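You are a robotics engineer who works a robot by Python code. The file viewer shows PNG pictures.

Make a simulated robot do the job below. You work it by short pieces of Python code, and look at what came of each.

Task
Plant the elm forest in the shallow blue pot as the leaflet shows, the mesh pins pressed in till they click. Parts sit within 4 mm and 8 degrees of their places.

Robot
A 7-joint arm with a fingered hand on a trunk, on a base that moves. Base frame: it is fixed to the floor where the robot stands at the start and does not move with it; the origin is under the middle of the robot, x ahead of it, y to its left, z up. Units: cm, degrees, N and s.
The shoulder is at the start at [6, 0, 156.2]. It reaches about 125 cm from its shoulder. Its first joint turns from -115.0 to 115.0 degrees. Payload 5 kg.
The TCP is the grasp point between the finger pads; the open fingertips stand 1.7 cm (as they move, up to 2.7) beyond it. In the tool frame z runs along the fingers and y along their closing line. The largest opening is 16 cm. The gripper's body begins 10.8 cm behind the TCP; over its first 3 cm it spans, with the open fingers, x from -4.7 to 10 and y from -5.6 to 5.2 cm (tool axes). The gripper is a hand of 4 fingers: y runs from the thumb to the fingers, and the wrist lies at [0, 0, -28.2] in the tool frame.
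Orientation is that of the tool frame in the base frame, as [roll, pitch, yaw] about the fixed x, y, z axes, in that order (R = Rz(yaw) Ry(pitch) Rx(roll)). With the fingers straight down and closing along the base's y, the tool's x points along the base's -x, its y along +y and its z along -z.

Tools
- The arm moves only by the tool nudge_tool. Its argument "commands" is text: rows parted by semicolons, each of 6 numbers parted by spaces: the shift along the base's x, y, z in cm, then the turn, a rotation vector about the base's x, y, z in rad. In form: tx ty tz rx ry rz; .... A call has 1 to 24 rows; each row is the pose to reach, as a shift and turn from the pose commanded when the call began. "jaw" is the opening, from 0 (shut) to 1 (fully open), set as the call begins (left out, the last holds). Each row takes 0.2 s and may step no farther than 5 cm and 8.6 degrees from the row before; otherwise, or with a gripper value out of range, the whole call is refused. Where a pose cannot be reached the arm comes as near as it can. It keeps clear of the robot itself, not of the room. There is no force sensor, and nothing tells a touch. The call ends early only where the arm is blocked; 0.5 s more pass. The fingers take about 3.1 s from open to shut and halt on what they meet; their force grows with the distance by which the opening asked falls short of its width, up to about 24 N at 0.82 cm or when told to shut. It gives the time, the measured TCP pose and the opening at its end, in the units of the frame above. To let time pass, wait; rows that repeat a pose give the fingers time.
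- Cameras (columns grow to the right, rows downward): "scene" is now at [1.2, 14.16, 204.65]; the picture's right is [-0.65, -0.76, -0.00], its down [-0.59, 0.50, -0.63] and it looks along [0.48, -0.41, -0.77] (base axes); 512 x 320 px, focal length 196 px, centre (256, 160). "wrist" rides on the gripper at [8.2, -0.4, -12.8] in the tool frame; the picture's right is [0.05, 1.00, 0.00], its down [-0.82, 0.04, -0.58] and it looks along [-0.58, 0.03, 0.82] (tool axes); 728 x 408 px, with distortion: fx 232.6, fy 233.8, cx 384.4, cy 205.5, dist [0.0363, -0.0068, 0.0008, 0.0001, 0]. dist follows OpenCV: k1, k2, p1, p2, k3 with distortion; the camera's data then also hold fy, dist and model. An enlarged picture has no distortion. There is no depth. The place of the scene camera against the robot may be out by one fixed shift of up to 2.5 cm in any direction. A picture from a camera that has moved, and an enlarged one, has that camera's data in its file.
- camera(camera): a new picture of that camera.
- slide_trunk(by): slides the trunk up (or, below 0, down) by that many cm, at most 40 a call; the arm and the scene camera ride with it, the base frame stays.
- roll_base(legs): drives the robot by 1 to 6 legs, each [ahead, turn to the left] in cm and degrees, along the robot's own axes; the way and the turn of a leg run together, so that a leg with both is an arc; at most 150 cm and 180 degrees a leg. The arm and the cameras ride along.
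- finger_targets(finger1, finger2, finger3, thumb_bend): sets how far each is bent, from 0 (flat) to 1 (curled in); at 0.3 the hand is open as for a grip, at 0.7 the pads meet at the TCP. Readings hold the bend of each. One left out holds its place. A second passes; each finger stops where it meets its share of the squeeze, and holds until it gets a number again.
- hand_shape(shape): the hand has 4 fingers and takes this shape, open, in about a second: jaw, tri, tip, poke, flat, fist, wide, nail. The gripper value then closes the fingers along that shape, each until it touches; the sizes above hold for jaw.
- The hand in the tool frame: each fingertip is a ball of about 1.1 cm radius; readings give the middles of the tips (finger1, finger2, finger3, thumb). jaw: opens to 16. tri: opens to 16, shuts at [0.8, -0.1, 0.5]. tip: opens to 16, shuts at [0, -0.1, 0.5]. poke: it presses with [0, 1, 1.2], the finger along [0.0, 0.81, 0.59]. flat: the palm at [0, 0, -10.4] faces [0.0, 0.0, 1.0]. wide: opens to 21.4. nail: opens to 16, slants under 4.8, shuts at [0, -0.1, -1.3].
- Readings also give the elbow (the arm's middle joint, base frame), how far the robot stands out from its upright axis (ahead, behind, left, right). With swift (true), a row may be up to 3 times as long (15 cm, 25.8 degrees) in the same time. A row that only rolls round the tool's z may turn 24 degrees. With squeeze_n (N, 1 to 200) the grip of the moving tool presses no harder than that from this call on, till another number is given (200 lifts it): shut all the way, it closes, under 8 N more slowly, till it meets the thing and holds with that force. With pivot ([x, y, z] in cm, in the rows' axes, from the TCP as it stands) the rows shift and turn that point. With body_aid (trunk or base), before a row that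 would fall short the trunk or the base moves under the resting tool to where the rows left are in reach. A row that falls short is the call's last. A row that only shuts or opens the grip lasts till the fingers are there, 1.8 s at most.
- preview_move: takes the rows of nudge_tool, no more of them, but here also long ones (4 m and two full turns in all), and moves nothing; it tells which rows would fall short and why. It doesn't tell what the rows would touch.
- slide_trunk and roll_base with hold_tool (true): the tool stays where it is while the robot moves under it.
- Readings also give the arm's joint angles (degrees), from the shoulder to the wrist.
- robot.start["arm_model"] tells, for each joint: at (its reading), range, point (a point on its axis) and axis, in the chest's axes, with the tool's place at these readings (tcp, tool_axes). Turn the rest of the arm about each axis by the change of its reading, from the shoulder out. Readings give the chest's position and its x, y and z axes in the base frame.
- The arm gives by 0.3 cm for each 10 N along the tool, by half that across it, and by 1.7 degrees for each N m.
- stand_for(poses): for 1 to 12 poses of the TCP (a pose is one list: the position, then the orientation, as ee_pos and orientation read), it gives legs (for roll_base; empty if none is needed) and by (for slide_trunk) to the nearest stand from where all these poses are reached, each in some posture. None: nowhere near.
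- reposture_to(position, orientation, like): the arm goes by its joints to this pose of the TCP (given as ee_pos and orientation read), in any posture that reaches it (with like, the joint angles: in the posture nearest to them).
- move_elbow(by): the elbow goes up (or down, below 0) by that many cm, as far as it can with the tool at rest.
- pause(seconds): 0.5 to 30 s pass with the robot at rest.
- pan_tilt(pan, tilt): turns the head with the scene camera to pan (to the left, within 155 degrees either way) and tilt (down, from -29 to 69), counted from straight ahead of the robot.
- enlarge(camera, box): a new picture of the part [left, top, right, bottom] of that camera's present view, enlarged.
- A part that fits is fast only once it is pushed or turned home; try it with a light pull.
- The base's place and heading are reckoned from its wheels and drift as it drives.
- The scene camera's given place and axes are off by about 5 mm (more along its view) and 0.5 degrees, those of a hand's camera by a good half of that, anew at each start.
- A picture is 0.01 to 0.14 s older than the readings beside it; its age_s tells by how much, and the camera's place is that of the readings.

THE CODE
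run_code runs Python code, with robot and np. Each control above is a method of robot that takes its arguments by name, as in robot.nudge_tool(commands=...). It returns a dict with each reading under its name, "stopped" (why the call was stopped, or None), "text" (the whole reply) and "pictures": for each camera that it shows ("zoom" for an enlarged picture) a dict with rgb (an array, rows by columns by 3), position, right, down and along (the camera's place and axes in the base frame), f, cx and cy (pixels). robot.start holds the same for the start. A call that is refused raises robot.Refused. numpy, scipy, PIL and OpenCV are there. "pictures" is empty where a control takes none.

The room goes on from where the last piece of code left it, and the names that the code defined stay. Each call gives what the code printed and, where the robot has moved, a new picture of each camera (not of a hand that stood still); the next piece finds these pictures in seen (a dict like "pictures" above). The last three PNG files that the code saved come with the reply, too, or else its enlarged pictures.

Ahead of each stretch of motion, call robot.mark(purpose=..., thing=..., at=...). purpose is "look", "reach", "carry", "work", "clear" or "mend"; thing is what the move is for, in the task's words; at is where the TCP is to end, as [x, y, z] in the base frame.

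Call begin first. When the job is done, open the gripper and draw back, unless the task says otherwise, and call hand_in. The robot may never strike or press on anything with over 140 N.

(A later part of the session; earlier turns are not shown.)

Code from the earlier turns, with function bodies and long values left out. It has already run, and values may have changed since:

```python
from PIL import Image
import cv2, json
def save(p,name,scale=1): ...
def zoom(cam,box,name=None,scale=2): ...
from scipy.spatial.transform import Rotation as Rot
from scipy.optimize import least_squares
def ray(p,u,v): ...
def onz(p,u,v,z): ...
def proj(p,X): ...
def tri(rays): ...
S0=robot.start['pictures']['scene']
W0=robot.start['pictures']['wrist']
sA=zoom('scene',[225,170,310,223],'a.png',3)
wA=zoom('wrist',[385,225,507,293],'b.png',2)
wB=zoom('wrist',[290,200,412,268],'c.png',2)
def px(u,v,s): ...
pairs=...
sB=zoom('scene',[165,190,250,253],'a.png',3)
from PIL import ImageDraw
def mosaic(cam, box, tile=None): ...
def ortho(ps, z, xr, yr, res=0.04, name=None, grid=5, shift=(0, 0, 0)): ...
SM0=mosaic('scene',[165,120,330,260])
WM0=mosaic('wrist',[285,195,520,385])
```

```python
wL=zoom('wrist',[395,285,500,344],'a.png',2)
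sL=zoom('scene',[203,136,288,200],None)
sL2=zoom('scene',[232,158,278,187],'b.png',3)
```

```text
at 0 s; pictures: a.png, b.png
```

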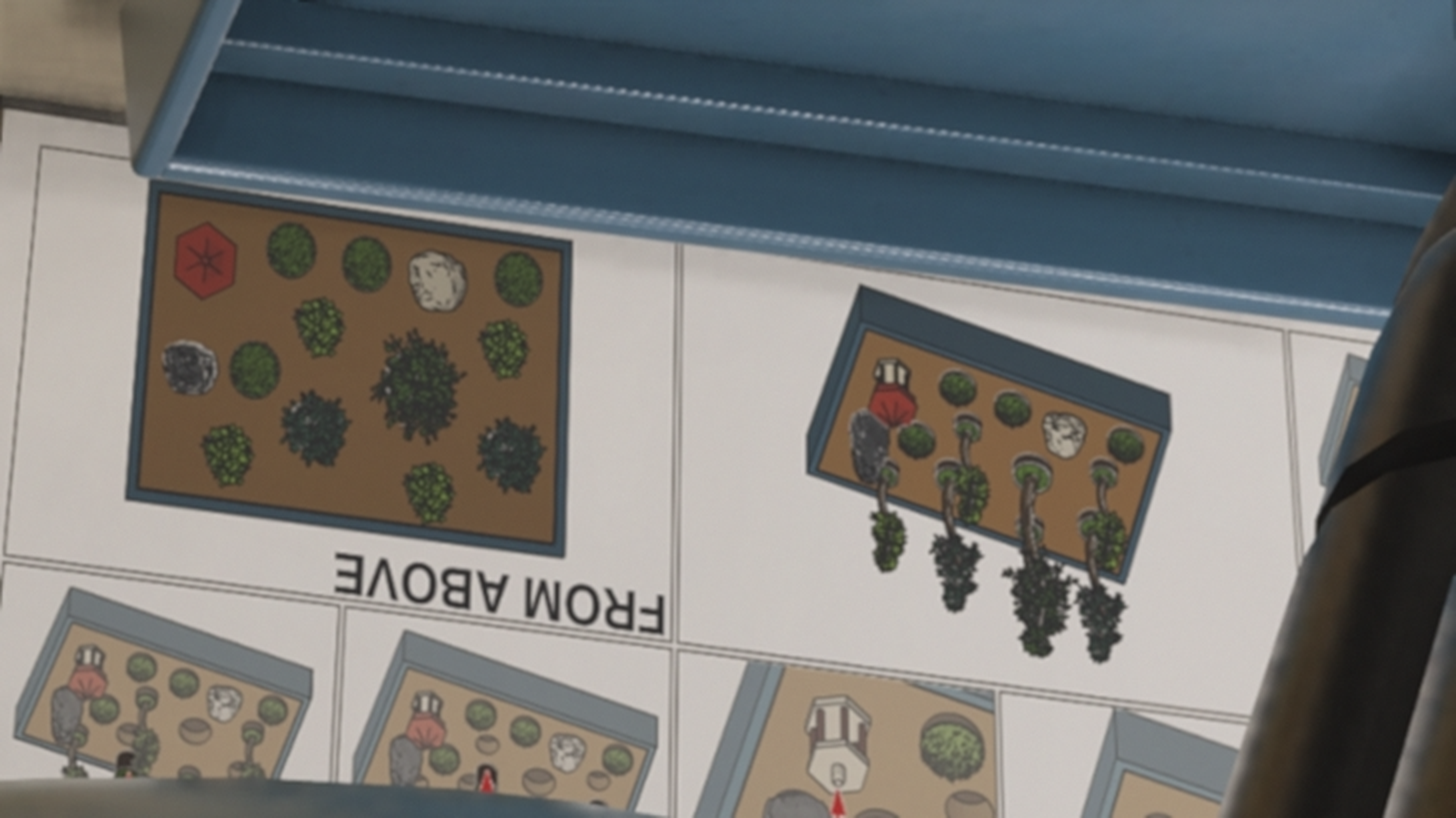

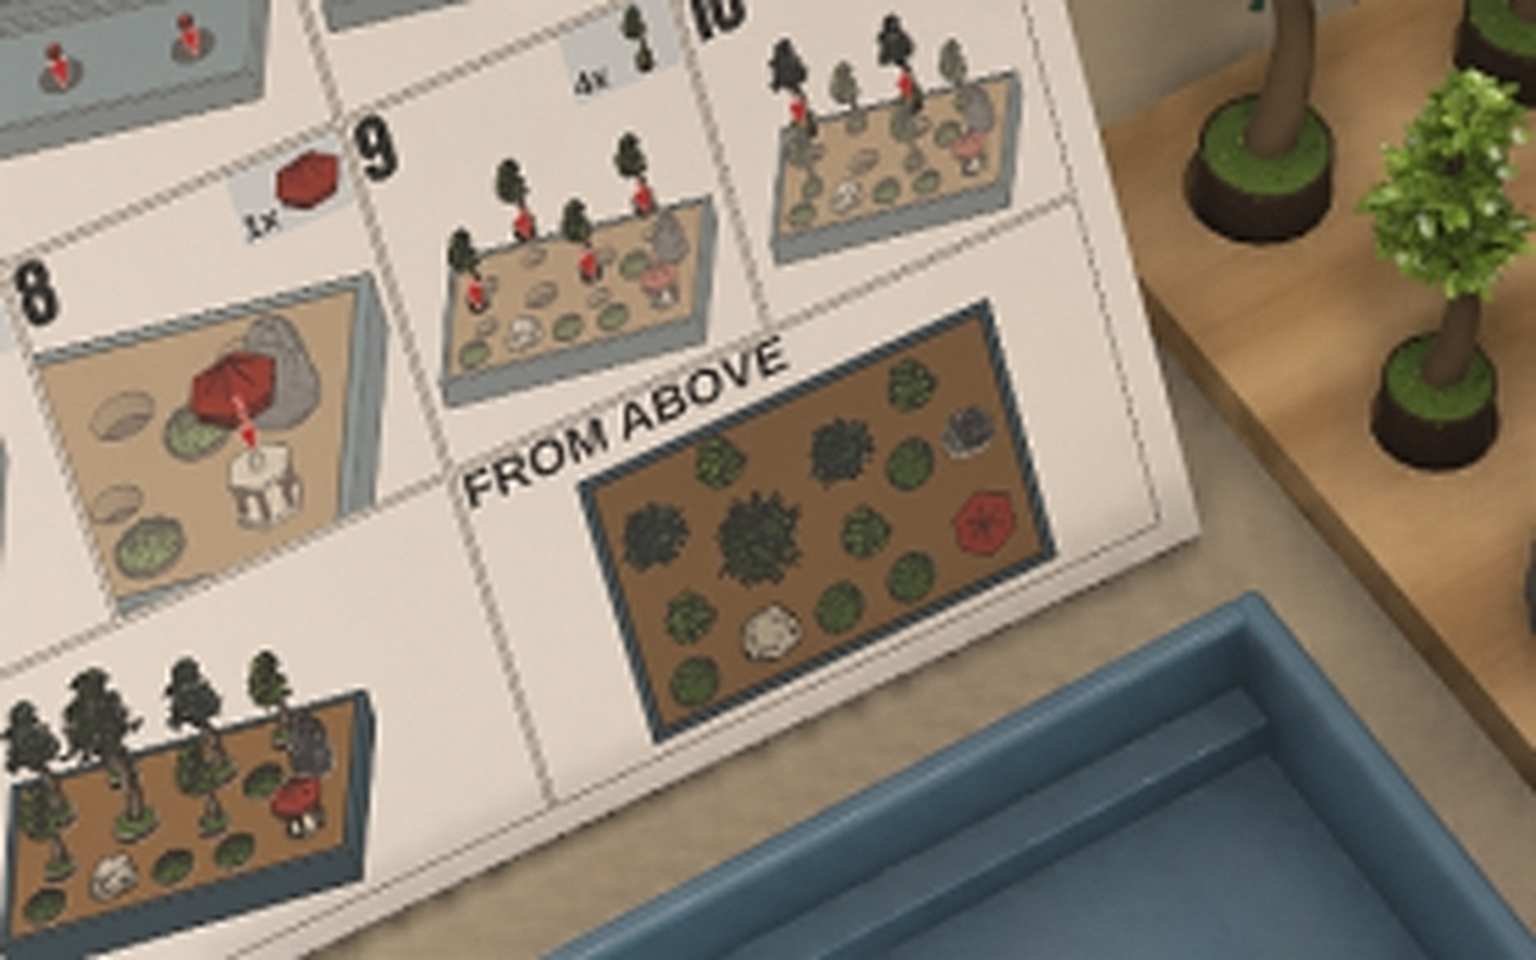

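```python
src=np.array([px(553,543,2),px(139,488,2),px(160,194,2),px(560,251,2)],np.float32) # far-left, far-right, near-right, near-left (inner)
sc=30;Wd,Hd=int(32.4*sc),int(20.4*sc)
dst=np.array([[0,0],[Wd,0],[Wd,Hd],[0,Hd]],np.float32)+30
Hm=cv2.getPerspectiveTransform(src,dst)
plan=cv2.warpPerspective(wL['rgb'],Hm,(Wd+60,Hd+60),flags=cv2.INTER_CUBIC)
cs=np.array([onz(sB,*px(*c,3),83.7) for c in [(410,246),(832,35),(1157,627),(697,905)]]);print(cs.round(2))
print([np.linalg.norm(cs[i]-cs[(i+1)%4]).round(2) for i in range(4)])
src=np.array([px(697,905,3),px(410,246,3),px(832,35,3),px(1157,627,3)],np.float32)
Hp=cv2.getPerspectiveTransform(src,dst)
pl=cv2.warpPerspective(sB['rgb'],Hp,(Wd+60,Hd+60),flags=cv2.INTER_CUBIC)
Image.fromarray(np.vstack([plan,pl])).save('a.png')
```

```text
[[77.66 12.56 83.7 ]
 [74.66 -7.28 83.7 ]
 [42.82 -2.6  83.7 ]
 [45.64 17.03 83.7 ]]
[np.float64(20.06), np.float64(32.18), np.float64(19.83), np.float64(32.33)]
at 0 s; pictures: a.png
```

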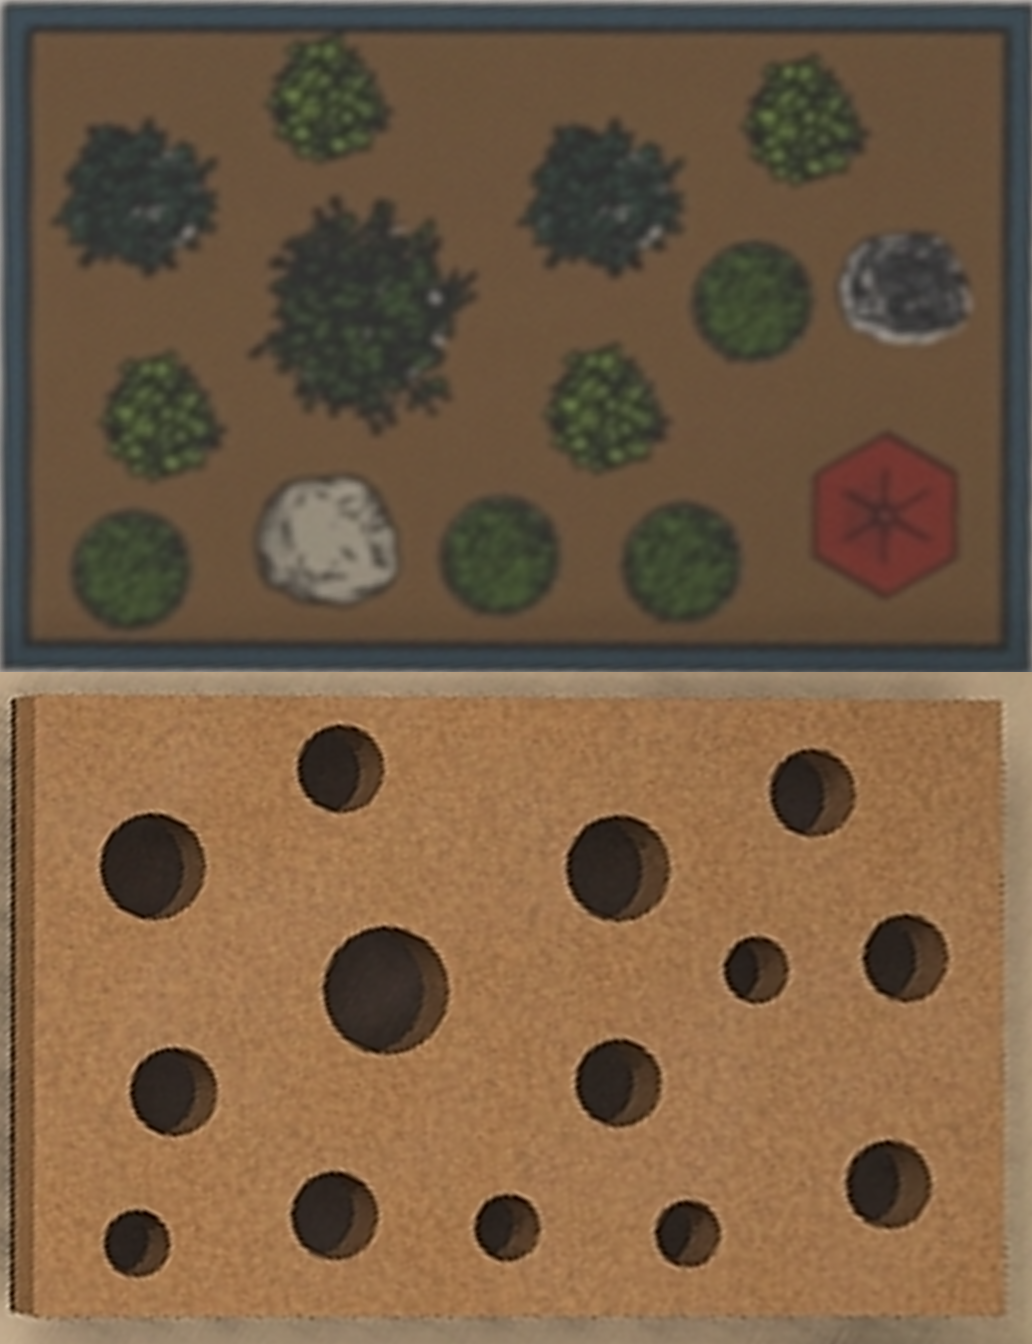

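```python
def Rtool(yaw=0,tilt=0,side=0):
    # yaw: turn about base z from start orientation; tilt: fingers lean forward (away from the camera side)
    R0=np.array([[-1,0,0],[0,1,0],[0,0,-1.]])
    return Rot.from_euler('z',yaw,degrees=True).as_matrix()@Rot.from_euler('y',-tilt,degrees=True).as_matrix()@Rot.from_euler('x',side,degrees=True).as_matrix()@R0
def rpy(R): return Rot.from_matrix(R).as_euler('xyz',degrees=True)
def Rof(o): return Rot.from_euler('xyz',o,degrees=True).as_matrix()
def pose(p,R): return [float(a) for a in list(p)+list(rpy(R))]
tests={'mesh':pose([39,-52.5,84],Rtool(31)),'pin':pose([35.5,-70.5,84],Rtool(-9)),'roof':pose([48.6,-72,84],Rtool(-9)),
'small4':pose([55,-73.5,88],Rtool(-9)),'big':pose([63.5,-72.5,98],Rtool(-9)),'bigside':pose([63.5,-72.5,90],Rtool(-9,60)),'plate':pose([60,5,84],Rtool(0))}
for k,v in tests.items():
    r=robot.stand_for(poses=[v]);print(k,r['text'])
print(robot.stand_for(poses=list(tests.values()))['text'])
```

```text
mesh legs: []
by: 0.0
pin legs: [[0.0, -90.0], [7.5, 0.0], [0.0, 90.0]]
by: -10.0
roof legs: [[0.0, -45.0], [21.21, 0.0], [0.0, 45.0]]
by: 0.0
small4 legs: [[0.0, -71.6], [23.72, 0.0], [0.0, 71.6]]
by: 0.0
big legs: [[0.0, -71.6], [23.72, 0.0], [0.0, 71.6]]
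by: 0.0
bigside legs: [[0.0, -90.0], [7.5, 0.0], [0.0, 90.0]]
by: -20.0
plate legs: []
by: 0.0
legs: [[0.0, -71.6], [23.72, 0.0], [0.0, 71.6]]
by: 0.0
at 0 s; pictures: scene, wrist
```

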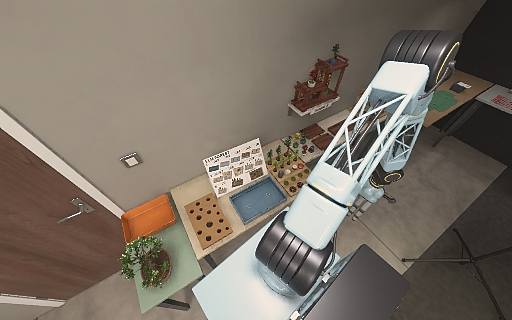

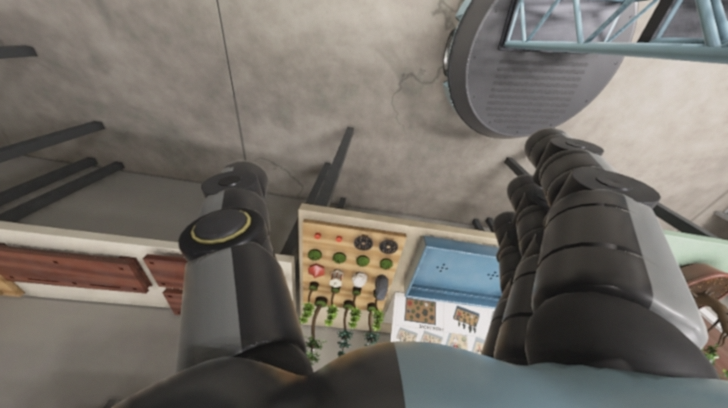

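```python
AM=robot.start['arm_model']
Q0=np.array(AM['at']);PT=np.array(AM['point']);AX=np.array(AM['axis']);RNG=np.array(AM['range'])
def fk(q):
    R=np.eye(3);t=np.zeros(3);pts=[]
    for i in range(7):
        pts.append(R@PT[i]+t)
        Ri=Rot.from_rotvec(AX[i]/np.linalg.norm(AX[i])*np.radians(q[i]-Q0[i])).as_matrix()
        ti=PT[i]-Ri@PT[i]
        t=R@ti+t;R=R@Ri
    return R@np.array(AM['tcp'])+t,R@np.array(AM['tool_axes']).T,np.array(pts)
def ik(p,R,base=(0,0,0),cz=156.1,q0=None):
    Rb=Rot.from_euler('z',base[2],degrees=True).as_matrix()
    pl=Rb.T@(np.array(p,float)-np.array([base[0],base[1],cz]));Rl=Rb.T@R
    if q0 is None:
        q0=Q0.copy();q0[0]=-np.degrees(np.arctan2(pl[1],pl[0]-6))-10
    q0=np.clip(q0,RNG[:,0]+1,RNG[:,1]-1)
    def f(q):
        a,b,_=fk(q);return np.r_[a-pl,30*Rot.from_matrix(b@Rl.T).as_rotvec(),0.002*(q-q0)]
    s=least_squares(f,q0,bounds=(RNG[:,0],RNG[:,1]))
    return s.x,np.linalg.norm(s.fun[:6])
for base,cz in [((0,0,0),130),((0,-30,-9),156),((0,-30,-9),140),((0,-30,-9),125)]:
    print(base,cz)
    for k,v in tests.items():
        q,e=ik(v[:3],Rof(v[3:]),base,cz);print('  ',k,q.round(0),round(e,2))
sT=zoom('scene',[268,130,330,180],'a.png',3)
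```

```text
(0, 0, 0) 130
   mesh [  43.   58.  -19.  106. -137.  -23.  -35.] 0.0
   pin [  49.   69.  -29.   81. -137.  -41.    3.] 0.0
   roof [  43.   75.  -31.   65. -139.  -50.   18.] 0.0
   small4 [  43.   77.  -32.   54. -142.  -58.   26.] 0.0
   big [  40.   75.  -34.   42. -145.  -69.   35.] 0.0
   bigside [ 71.  73.  12.  77. -85. -39. -56.] 0.0
   plate [ -28.   57.  -26.  118. -110.  -23.   34.] 0.0
(0, -30, -9) 156
   mesh [  39.   85.   12.  115. -149.   23.  -17.] 0.0
   pin [  53.   83.    9.  104. -128.   11.  -14.] 0.0
   roof [ 50.  86.  18.  91. -78.  18. -61.] 0.0
   small4 [  17.   83.  -20.   86. -118.  -23.   11.] 0.0
   big [   8.   77.  -27.   84. -125.  -33.   25.] 0.0
   bigside [ 38.  92.  -1.  93. -37. -64. -92.] 0.0
   plate [-27.  88.  21.  82. -64.  23.  -9.] 0.0
(0, -30, -9) 140
   mesh [  37.   65.   12.  130. -143.   19.  -17.] 0.0
   pin [  48.   64.    4.  118. -119.    4.  -17.] 0.0
   roof [  19.   68.  -19.  105. -116.  -19.    0.] 0.0
   small4 [  12.   67.  -26.   99. -122.  -28.   13.] 0.0
   big [   4.   63.  -34.   93. -130.  -40.   27.] 0.0
   bigside [ 32.  74.  -8. 110. -36. -68. -86.] 0.0
   plate [-25.  71.  23.  96. -57.  26. -11.] 0.0
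(0, -30, -9) 125
   mesh [ -1.  48. -26. 139. -79. -20. -69.] 0.0
   pin [  27.   47.  -20.  126. -118.  -16.  -12.] 0.0
   roof [  11.   54.  -29.  112. -125.  -29.    9.] 0.0
   small4 [   6.   54.  -34.  105. -131.  -37.   19.] 0.0
   big [  -1.   51.  -41.   95. -138.  -50.   32.] 0.0
   bigside [ 27.  57. -14. 121. -40. -65. -78.] 0.0
   plate [ -72.   61.  -39.  104. -119.  -40.   77.] 0.0
at 0 s; pictures: a.png
```

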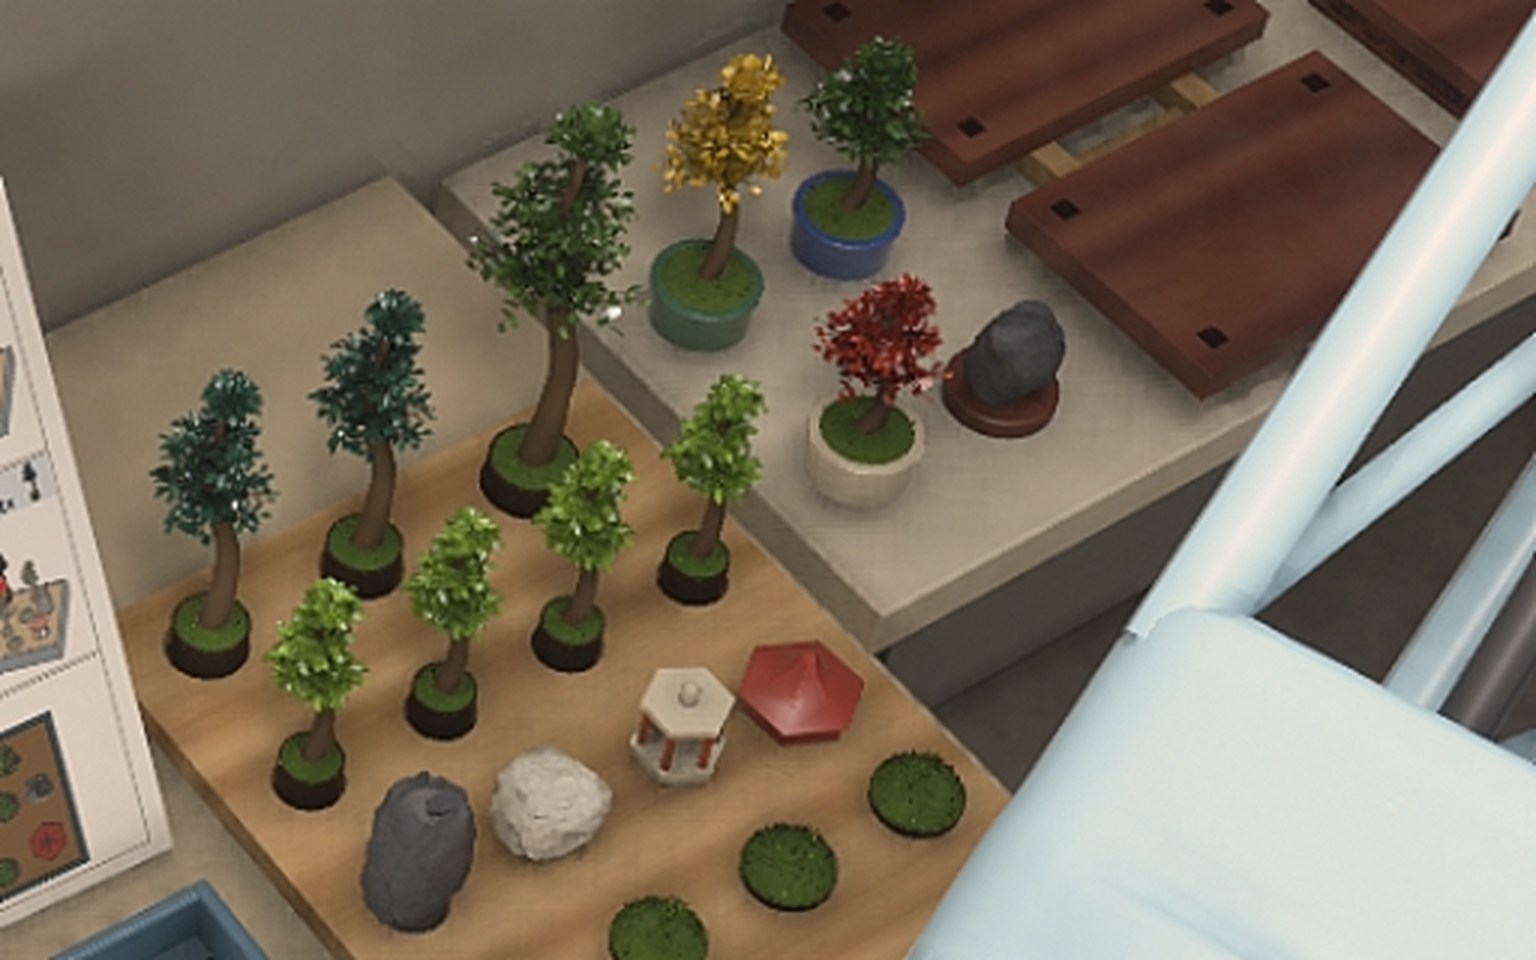

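```python
def show(r,extra=()):
    print('t',r['time'],'pos',r['ee_pos'],'ori',r['orientation'],'gap',r['finger_gap'],'stopped',r['stopped'])
    print(' tips',r['fingertips'],'bend',r['bend'],'q',r['joint angles'],'chest',r['chest position'])
robot.mark(purpose='reach',thing='mesh',at=[39.1,-52.5,84.0])
r=robot.slide_trunk(by=-26,hold_tool=True);show(r);print(r['text'])
r=robot.hand_shape(shape='nail');show(r)
LAST=r
```

```text
t 4.3 pos [3.52, -55.25, 114.27] ori [-179.9, -0.1, 180.0] gap 15.99 stopped None
 tips [[3.0, 9.03, 0.59], [0.05, 9.03, 0.64], [-3.07, 9.05, 0.61], [0.05, -9.25, 0.42]] bend [0.3, 0.3, 0.3, 0.3] q [60.7, 26.5, -38.6, 118.6, -155.7, -42.7, -24.6] chest [-0.02, 0.13, 130.42]
time: 4.3
ee_pos: [3.52, -55.25, 114.27]
orientation: [-179.9, -0.1, 180.0]
finger_gap: 15.99
shape: jaw
bend: [0.3, 0.3, 0.3, 0.3]
fingertips: [[3.0, 9.03, 0.59], [0.05, 9.03, 0.64], [-3.07, 9.05, 0.61], [0.05, -9.25, 0.42]]
joint angles: [60.7, 26.5, -38.6, 118.6, -155.7, -42.7, -24.6]
elbow: [15.97, -23.34, 173.55]
trunk travel left (down, up): [-65.7, 33.3]
robot x, y, heading: [0.11, 0.03, -0.2]
stands out: [31.0, 31.0, 35.0, 66.1]
chest position: [-0.02, 0.13, 130.42]
chest axes: [[1.0, 0.0, -0.0001], [0.0, 1.0, 0.0001], [0.0001, -0.0001, 1.0]]
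head pan, tilt: [-40.4, 50.6]
t 5.2 pos [3.5, -55.27, 114.23] ori [-180.0, -0.1, 180.0] gap 15.99 stopped None
 tips [[3.0, 12.21, -1.19], [0.05, 9.03, 0.64], [-2.92, 12.19, -1.25], [-0.03, -9.29, 0.39]] bend [0.03, 0.3, 0.03, 0.25] q [60.8, 26.6, -38.5, 118.6, -155.7, -42.7, -24.6] chest [-0.03, 0.12, 130.42]
at 5 s; pictures: scene, wrist
```

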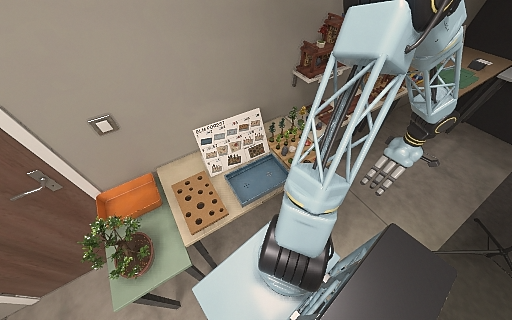

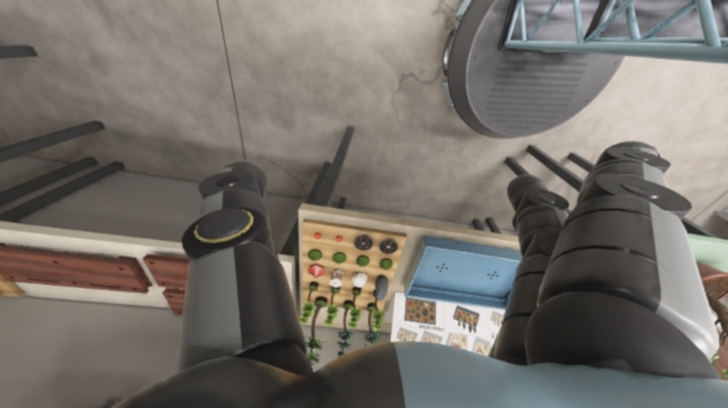

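```python
h=zoom('scene',[345,115,455,205],'a.png',3)
h=zoom('wrist',[150,130,330,370],'b.png',2)
h=zoom('wrist',[480,120,728,370],'c.png',2)
SM1=mosaic('scene',[160,100,320,240])
```

```text
at 5 s; pictures: a.png, b.png, c.png
```

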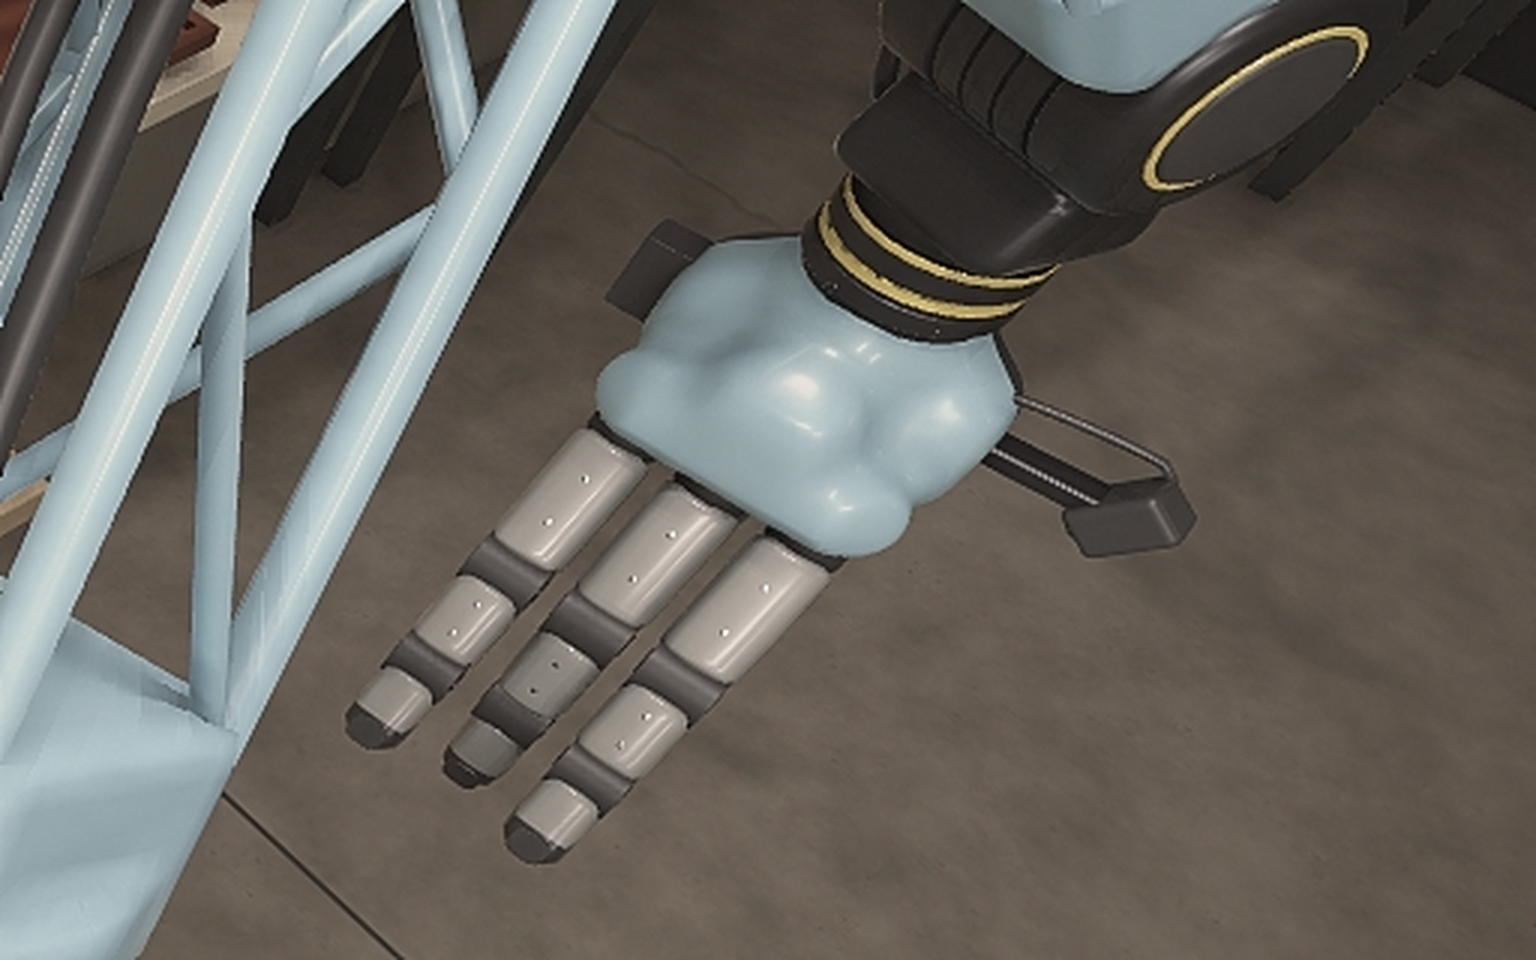

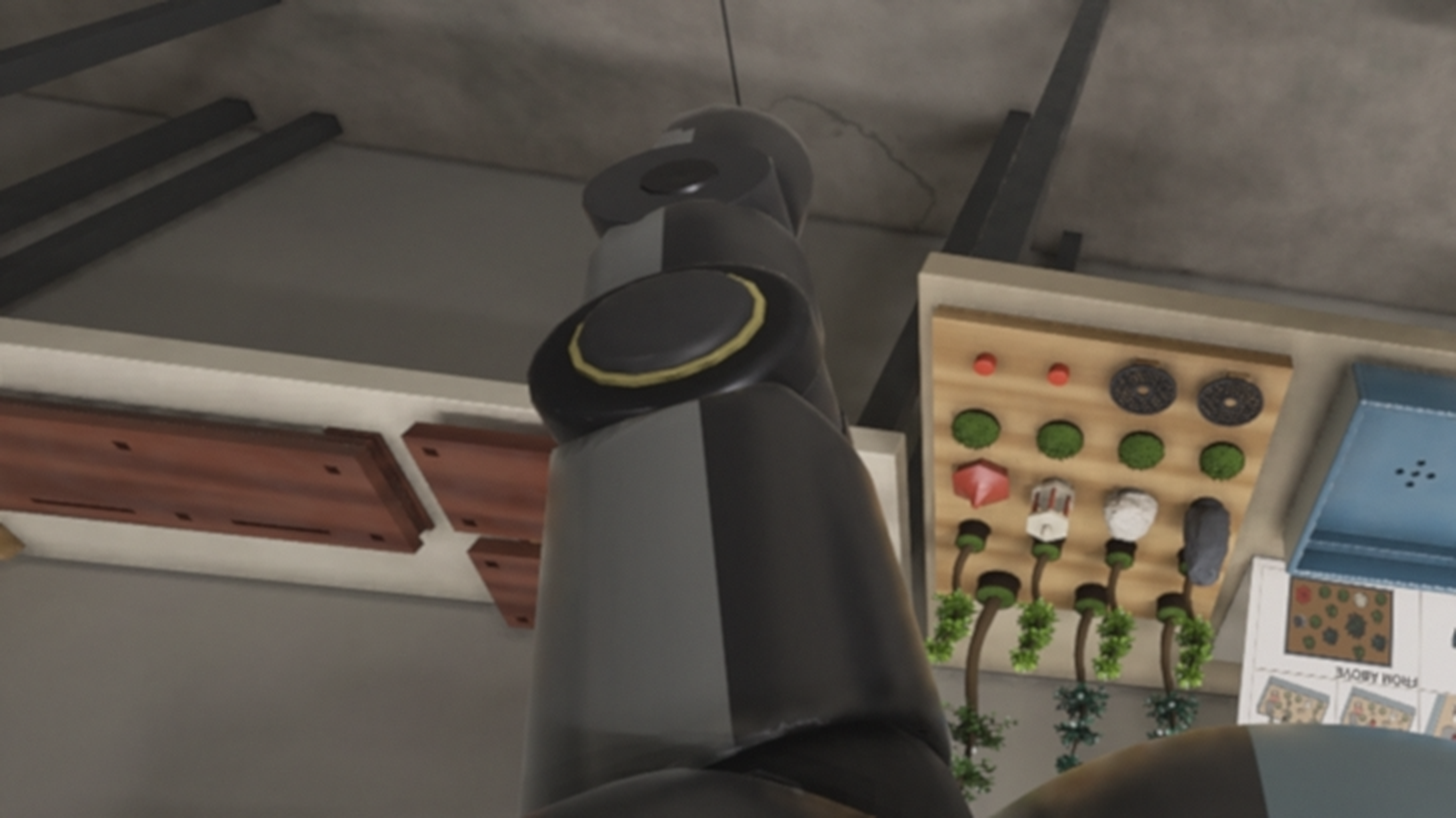

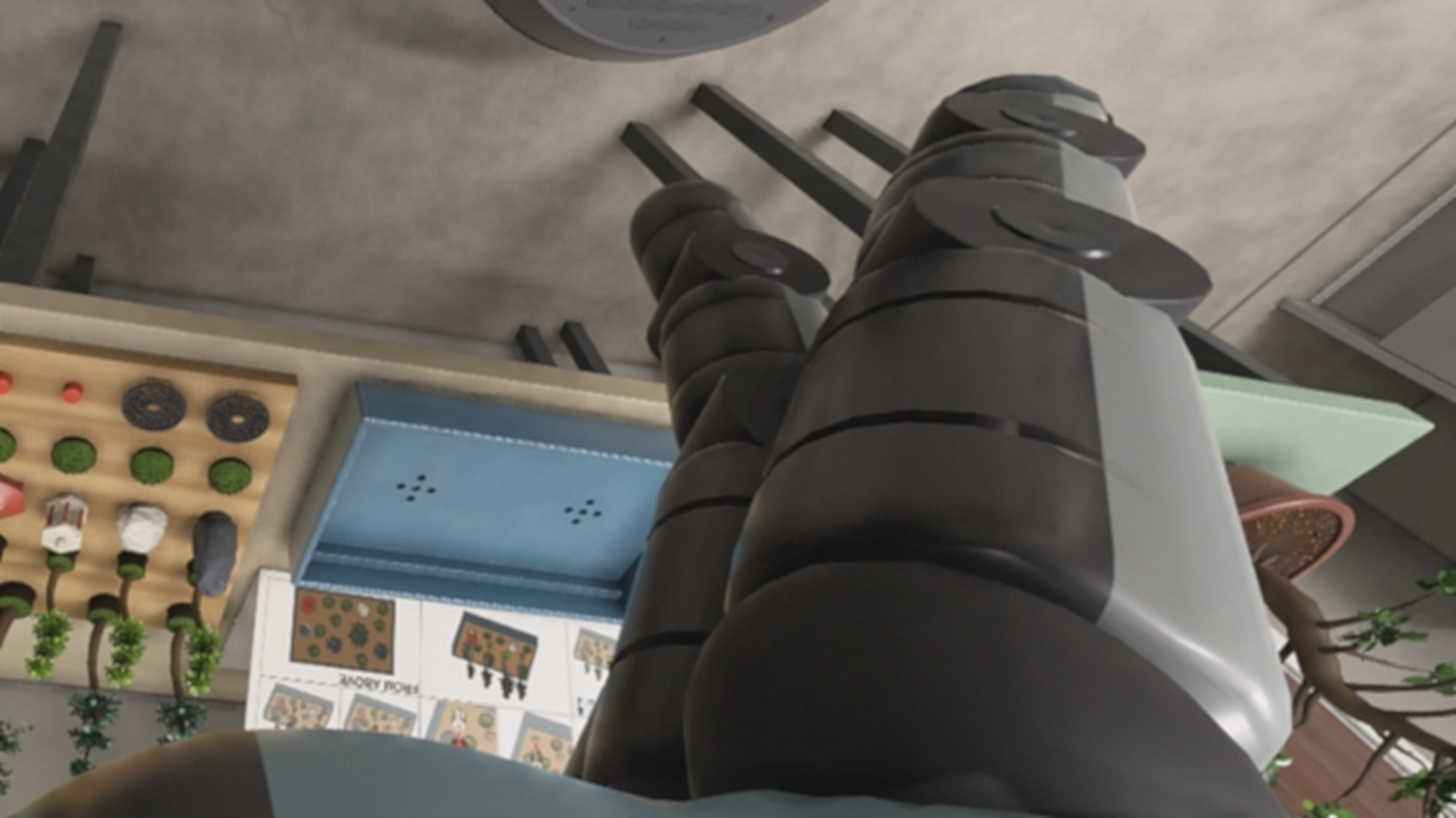

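```python
from scipy.spatial.transform import Slerp
CMD=[np.array([3.48,-55.22,114.22]),Rtool(0)]
LOG=[]
def plan_rows(wps,p0,R0):
    # wps: list of (pos,R or None,step cm[,round radius]); returns list of (p,R)
    P=[np.array(p0,float)];Rs=[R0];st=[];rad=[]
    for w in wps:
        P.append(np.array(w[0],float));Rs.append(Rs[-1] if w[1] is None else w[1]);st.append(w[2]);rad.append(w[3] if len(w)>3 else 0)
    # time per segment in rows
    T=[0.]
    for i in range(len(wps)):
        d=np.linalg.norm(P[i+1]-P[i]);a=np.degrees(Rot.from_matrix(Rs[i+1]@Rs[i].T).magnitude())
        T.append(T[-1]+max(d/st[i],a/8.0,1e-3))
    n=int(np.ceil(T[-1]-1e-6));T=np.array(T)*n/T[-1];P=np.array(P)
    sl=Slerp(T,Rot.from_matrix(np.array(Rs)))
    def at(t):
        t=np.clip(t,0,n);return np.array([np.interp(t,T,P[:,k]) for k in range(3)])
    out=[]
    for k in range(1,n+1):
        p=at(k)
        for i in range(len(wps)-1):
            w=rad[i]
            if w and abs(k-T[i+1])<w and k<n:
                p=np.mean([at(k+s) for s in np.linspace(-1,1,9)*min(w-abs(k-T[i+1]),n-k,k)],0)
        out.append((p,sl(min(k,T[-1])).as_matrix()))
    return out
def send(rows,**kw):
    global LAST
    r=None
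    for c in range(0,len(rows),24):
        ch=rows[c:c+24]
        s='; '.join(' '.join('%.4f'%v for v in np.r_[p-CMD[0],Rot.from_matrix(R@CMD[1].T).as_rotvec()]) for p,R in ch)
        r=robot.nudge_tool(commands=s,**(kw if c==0 else {}))
        LAST=r;LOG.append(r)
        CMD[0],CMD[1]=ch[-1][0].copy(),ch[-1][1].copy()
        if r['stopped']:
            print('STOPPED',r['text']);break
    e=np.array(r['ee_pos'])-CMD[0];er=np.degrees(Rot.from_matrix(Rof(r['orientation'])@CMD[1].T).as_rotvec())
    show(r);print(' cmd',CMD[0].round(2),'err',e.round(2),er.round(2))
    return r
def move(wps,hold=0,**kw):
    rows=plan_rows(wps,*CMD);rows+= [rows[-1]]*hold
    return send(rows,**kw)
def grip(jaw,n=1,**kw):
    return send([(CMD[0].copy(),CMD[1].copy())]*n,jaw=jaw,**kw)
VIEWS={}
r=move([([30,-54,106],Rtool(8),4.0)],jaw=6.4/16)
VIEWS['v1']=dict(r=r,m=mosaic('wrist',[150,60,640,390]))
```

```text
t 7.1 pos [29.87, -54.16, 106.2] ori [179.7, 0.0, -172.1] gap 7.4 stopped None
 tips [[3.02, 12.05, -1.16], [0.0, 4.31, 0.15], [-3.01, 12.15, -1.05], [0.06, -5.3, 0.39]] bend [0.04, 0.55, 0.04, 0.49] q [37.3, 37.5, -36.5, 114.2, -145.4, -39.7, -13.8] chest [0.04, -0.05, 130.17]
 cmd [ 30. -54. 106.] err [-0.13 -0.16  0.2 ] [ 0.3   0.04 -0.1 ]
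at 7 s; pictures: scene, wrist, 085_zoom.png, 086_zoom.png, 087_zoom.png
```

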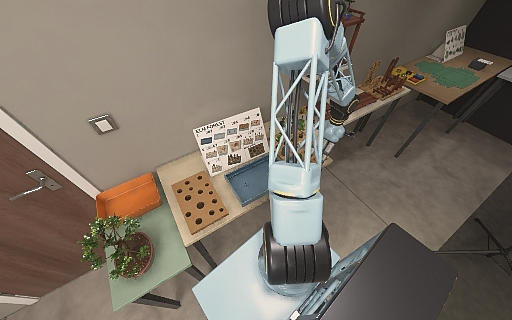

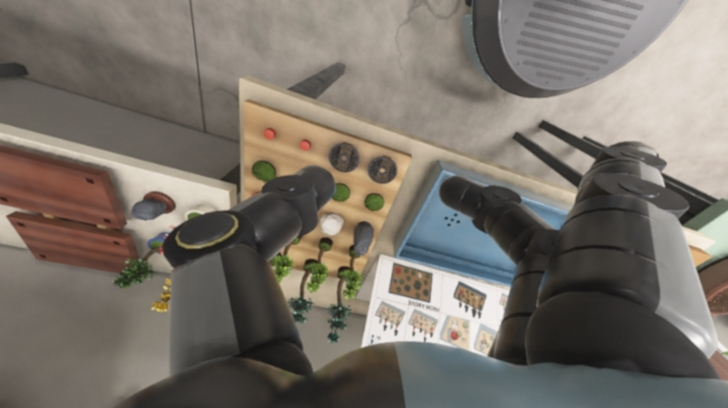

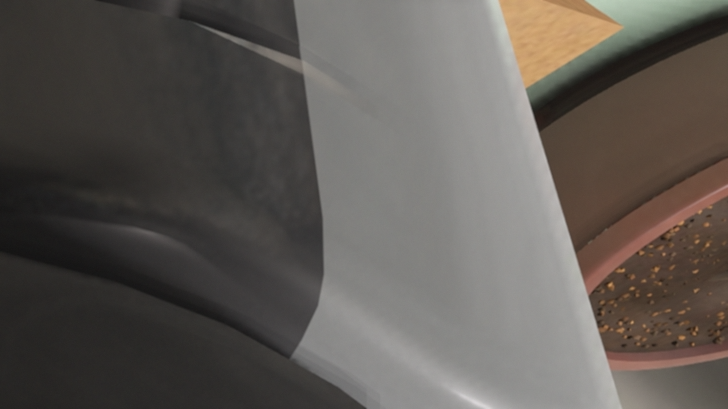

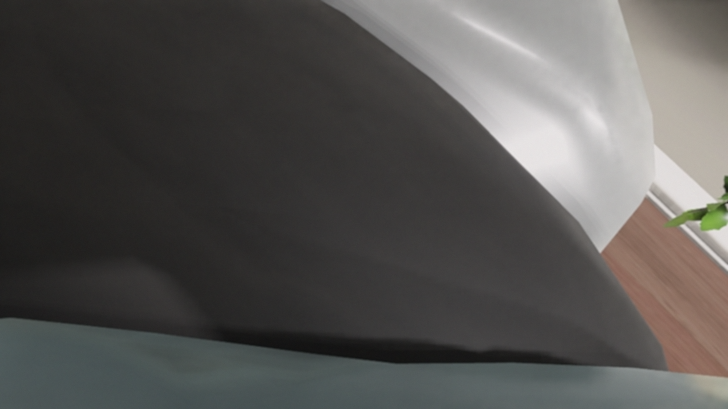

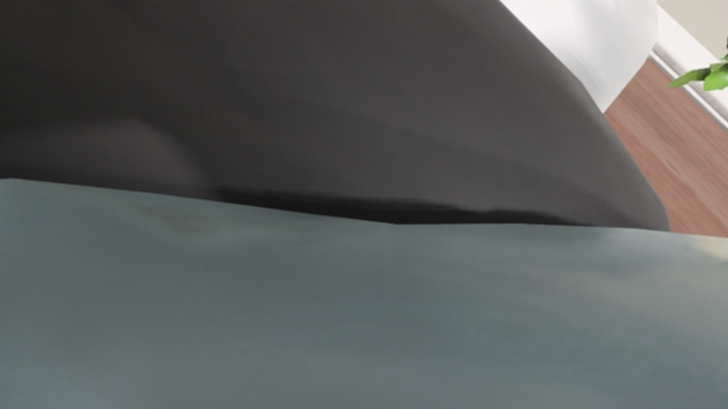

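```python
def cam(c='wrist'):
    r=robot.camera(camera=c);return r
r=cam();print(r.keys());print(r['text'])
def look(X,rad,name=None,scale=2,camera='wrist',p=None):
    # enlarged picture round a 3d point, half-height rad (cm)
    if p is None: p=robot.camera(camera=camera)['pictures'][camera]
    u,v=proj(p,X);d=np.linalg.norm(np.array(X)-p['position'])
    H,W=p['rgb'].shape[:2]
    hh=max(rad/d*p['f'],H/12);hw=hh*W/H
    hh=min(hh,H/2);hw=min(hw,W/2)
    u=np.clip(u,hw,W-hw);v=np.clip(v,hh,H-hh)
    return zoom(camera,[u-hw,v-hh,u+hw,v+hh],name,scale)
v1a=look([39,-55.5,83.6],3,'a.png')
v1b=look([36,-67,83.6],3,'b.png')
v1c=look([48,-36.4,82],3,'c.png')
for q in (v1a,v1b,v1c): print({k:v for k,v in q.items() if k!='rgb'})
```

```text
dict_keys(['stopped', 'text', 'taken', 'pictures'])
taken
{'position': array([ 21.99, -55.72, 118.86]), 'right': array([-0.1908,  0.9816,  0.0022]), 'down': array([0.8016, 0.1545, 0.5776]), 'along': array([ 0.5666,  0.112 , -0.8163]), 'f': 1400.6, 'cx': 476.5, 'cy': 448.1, 'age_s': 0.016}
{'position': array([ 21.99, -55.72, 118.86]), 'right': array([-0.1908,  0.9816,  0.0022]), 'down': array([0.8016, 0.1545, 0.5776]), 'along': array([ 0.5666,  0.112 , -0.8163]), 'f': 1409.7, 'cx': 910.9, 'cy': 636.7, 'age_s': 0.016}
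{'position': array([ 21.99, -55.72, 118.86]), 'right': array([-0.1908,  0.9816,  0.0022]), 'down': array([0.8016, 0.1545, 0.5776]), 'along': array([ 0.5666,  0.112 , -0.8163]), 'f': 1408.0, 'cx': -50.4, 'cy': 128.0, 'age_s': 0.016}
at 7 s; pictures: a.png, b.png, c.png
```

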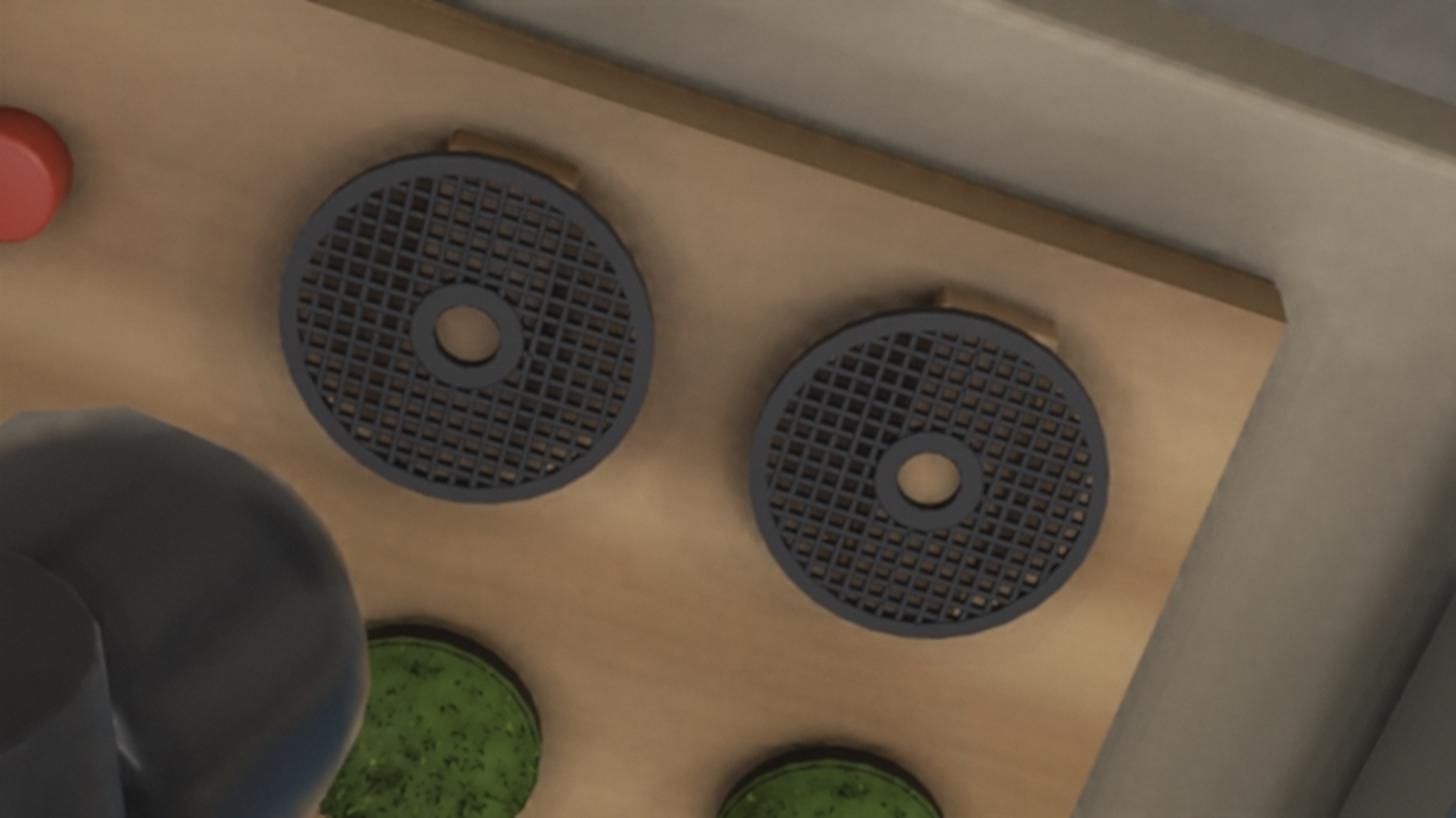

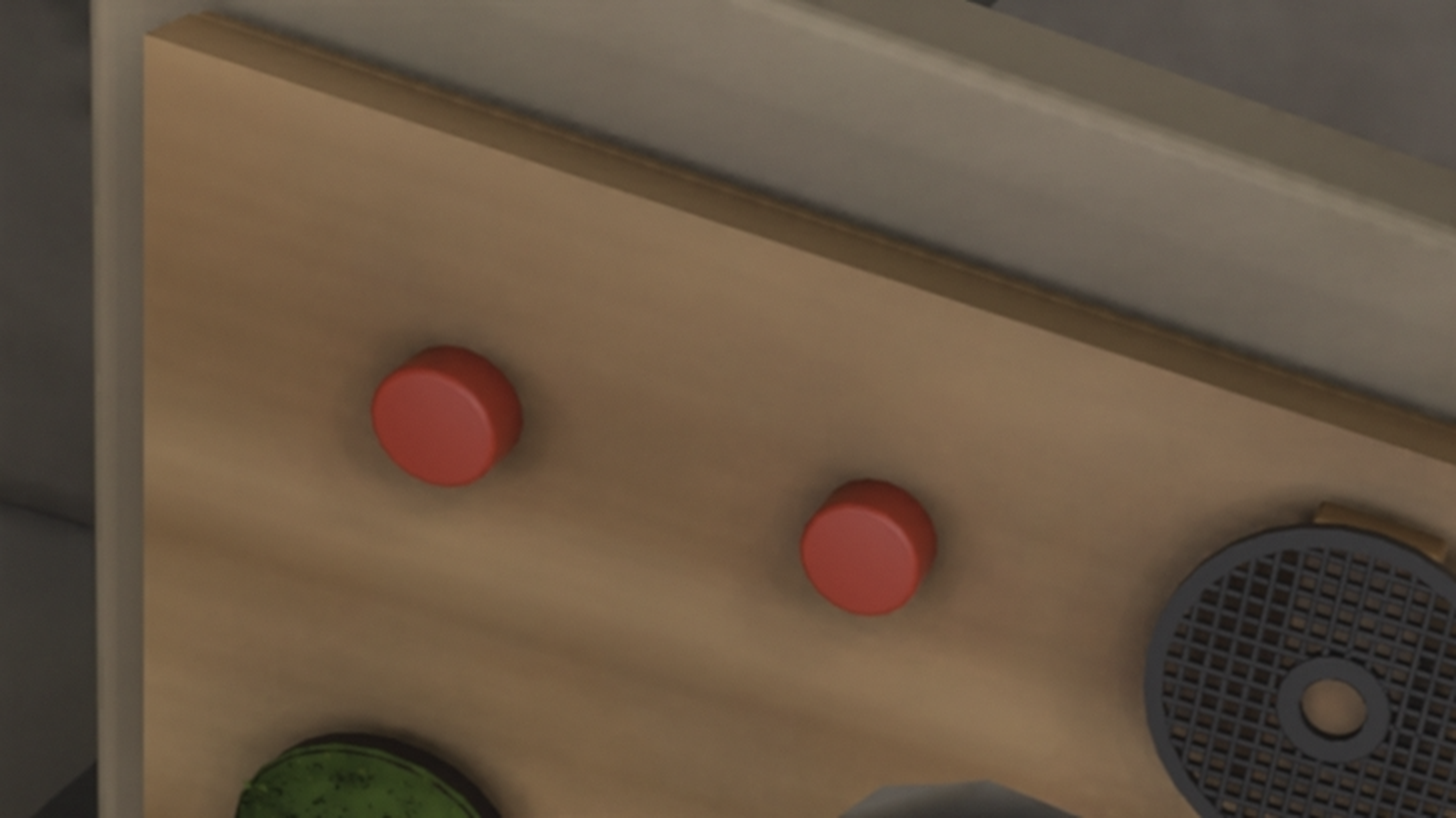

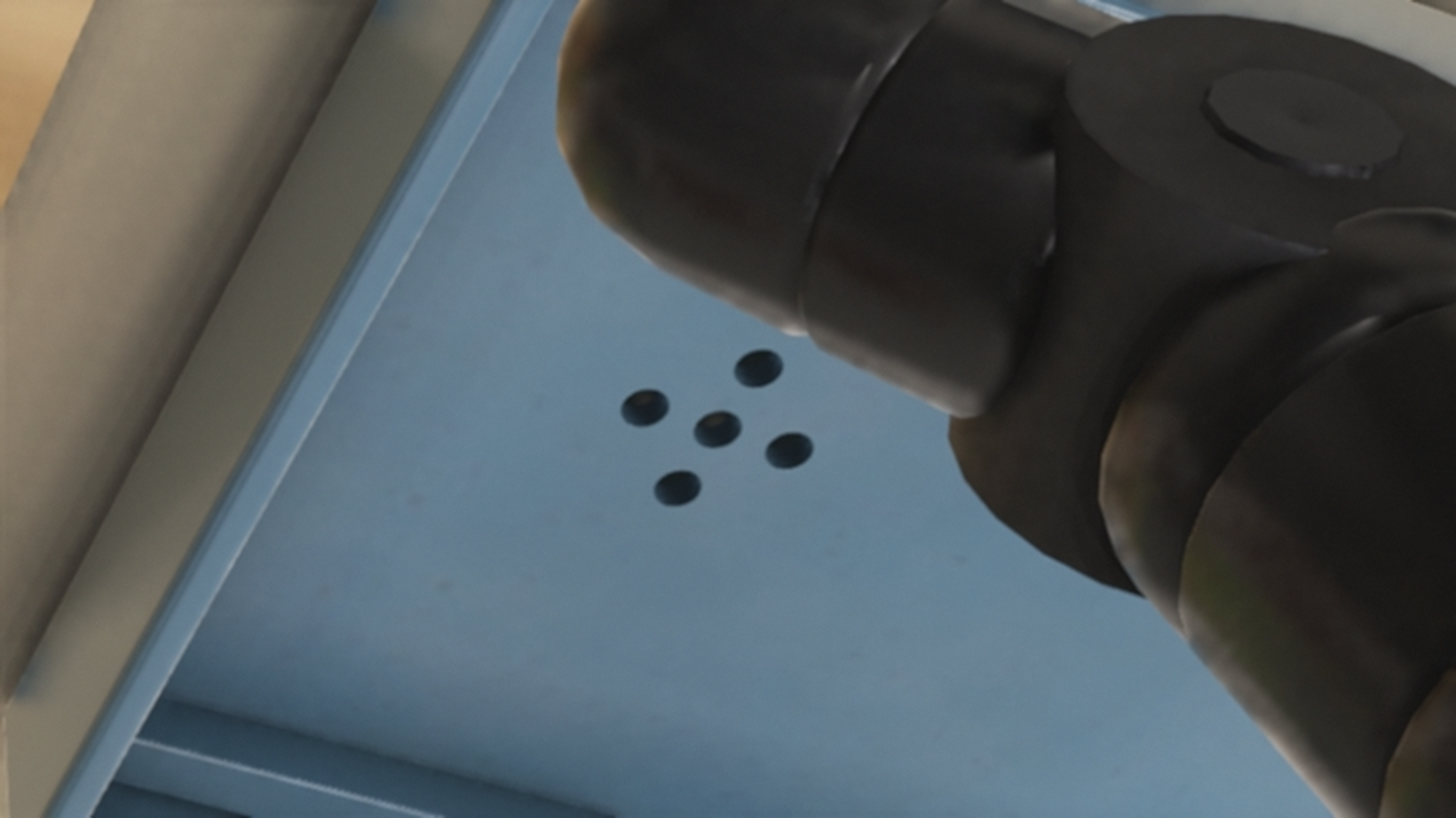

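```python
OBS={} # name -> list of (picture,u,v)
def obs(n,p,u,v,s=2): OBS.setdefault(n,[]).append((p,)+px(u,v,s))
obs('mesh1',wB,1174.5,565);obs('mesh1',v1a,929,480.5)
obs('mesh2',wB,873,522);obs('mesh2',v1a,467,336)
obs('pin2',wB,325,444);obs('pin2',v1b,434,426)
obs('pin1',wB,579,479);obs('pin1',v1b,861,557.5)
obs('holeR',wA,684,515);obs('holeR',v1c,717,429)
obs('holeL',wA,1285,600)
obs('trayNL',wB,1390,445);obs('trayNL',v1a,1285,322)
obs('trayNR',wB,146,266);obs('trayNR',v1b,145,35)
obs('tabNL',wB,1385,403);obs('tabNL',v1a,1275,281)
for n,o in OBS.items():
    if len(o)>1:
        X,e=tri([ray(*a) for a in o]);print(n,X.round(2),np.round(e,3))
```

```text
mesh1 [ 40.24 -52.33  82.23] [0.124 0.124]
mesh2 [ 39.18 -59.09  82.36] [0.132 0.132]
pin2 [ 37.28 -70.85  82.63] [0.136 0.136]
pin1 [ 38.1  -65.47  82.52] [0.127 0.127]
holeR [ 49.54 -35.68  80.56] [0.086 0.086]
trayNL [ 37.32 -47.69  81.16] [0.108 0.108]
trayNR [ 33.35 -74.36  81.62] [0.116 0.116]
tabNL [ 37.25 -47.71  79.85] [0.116 0.116]
at 7 s; pictures: none, as the robot has not moved
```

```python
r=move([([39.9,-52.4,90.5],Rtool(43),3.5)],hold=1)
v2a=look([40.2,-52.3,82.3],3.2,'a.png')
v2b=look([39.2,-59.1,82.3],3.2,'b.png')
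v2c=look([37.7,-68,82.6],4,'c.png')
```

```text
t 9.1 pos [39.99, -52.36, 90.59] ori [-179.8, 0.0, -137.0] gap 6.34 stopped None
 tips [[3.02, 12.49, -1.5], [0.01, 4.16, 0.05], [-3.01, 12.31, -1.29], [0.08, -4.42, -0.07]] bend [0.01, 0.55, 0.02, 0.46] q [40.3, 51.5, -21.3, 108.2, -141.7, -27.4, -42.0] chest [0.03, -0.0, 130.12]
 cmd [ 39.9 -52.4  90.5] err [0.09 0.04 0.09] [-0.15 -0.14  0.  ]
at 9 s; pictures: scene, wrist, a.png, b.png, c.png
```

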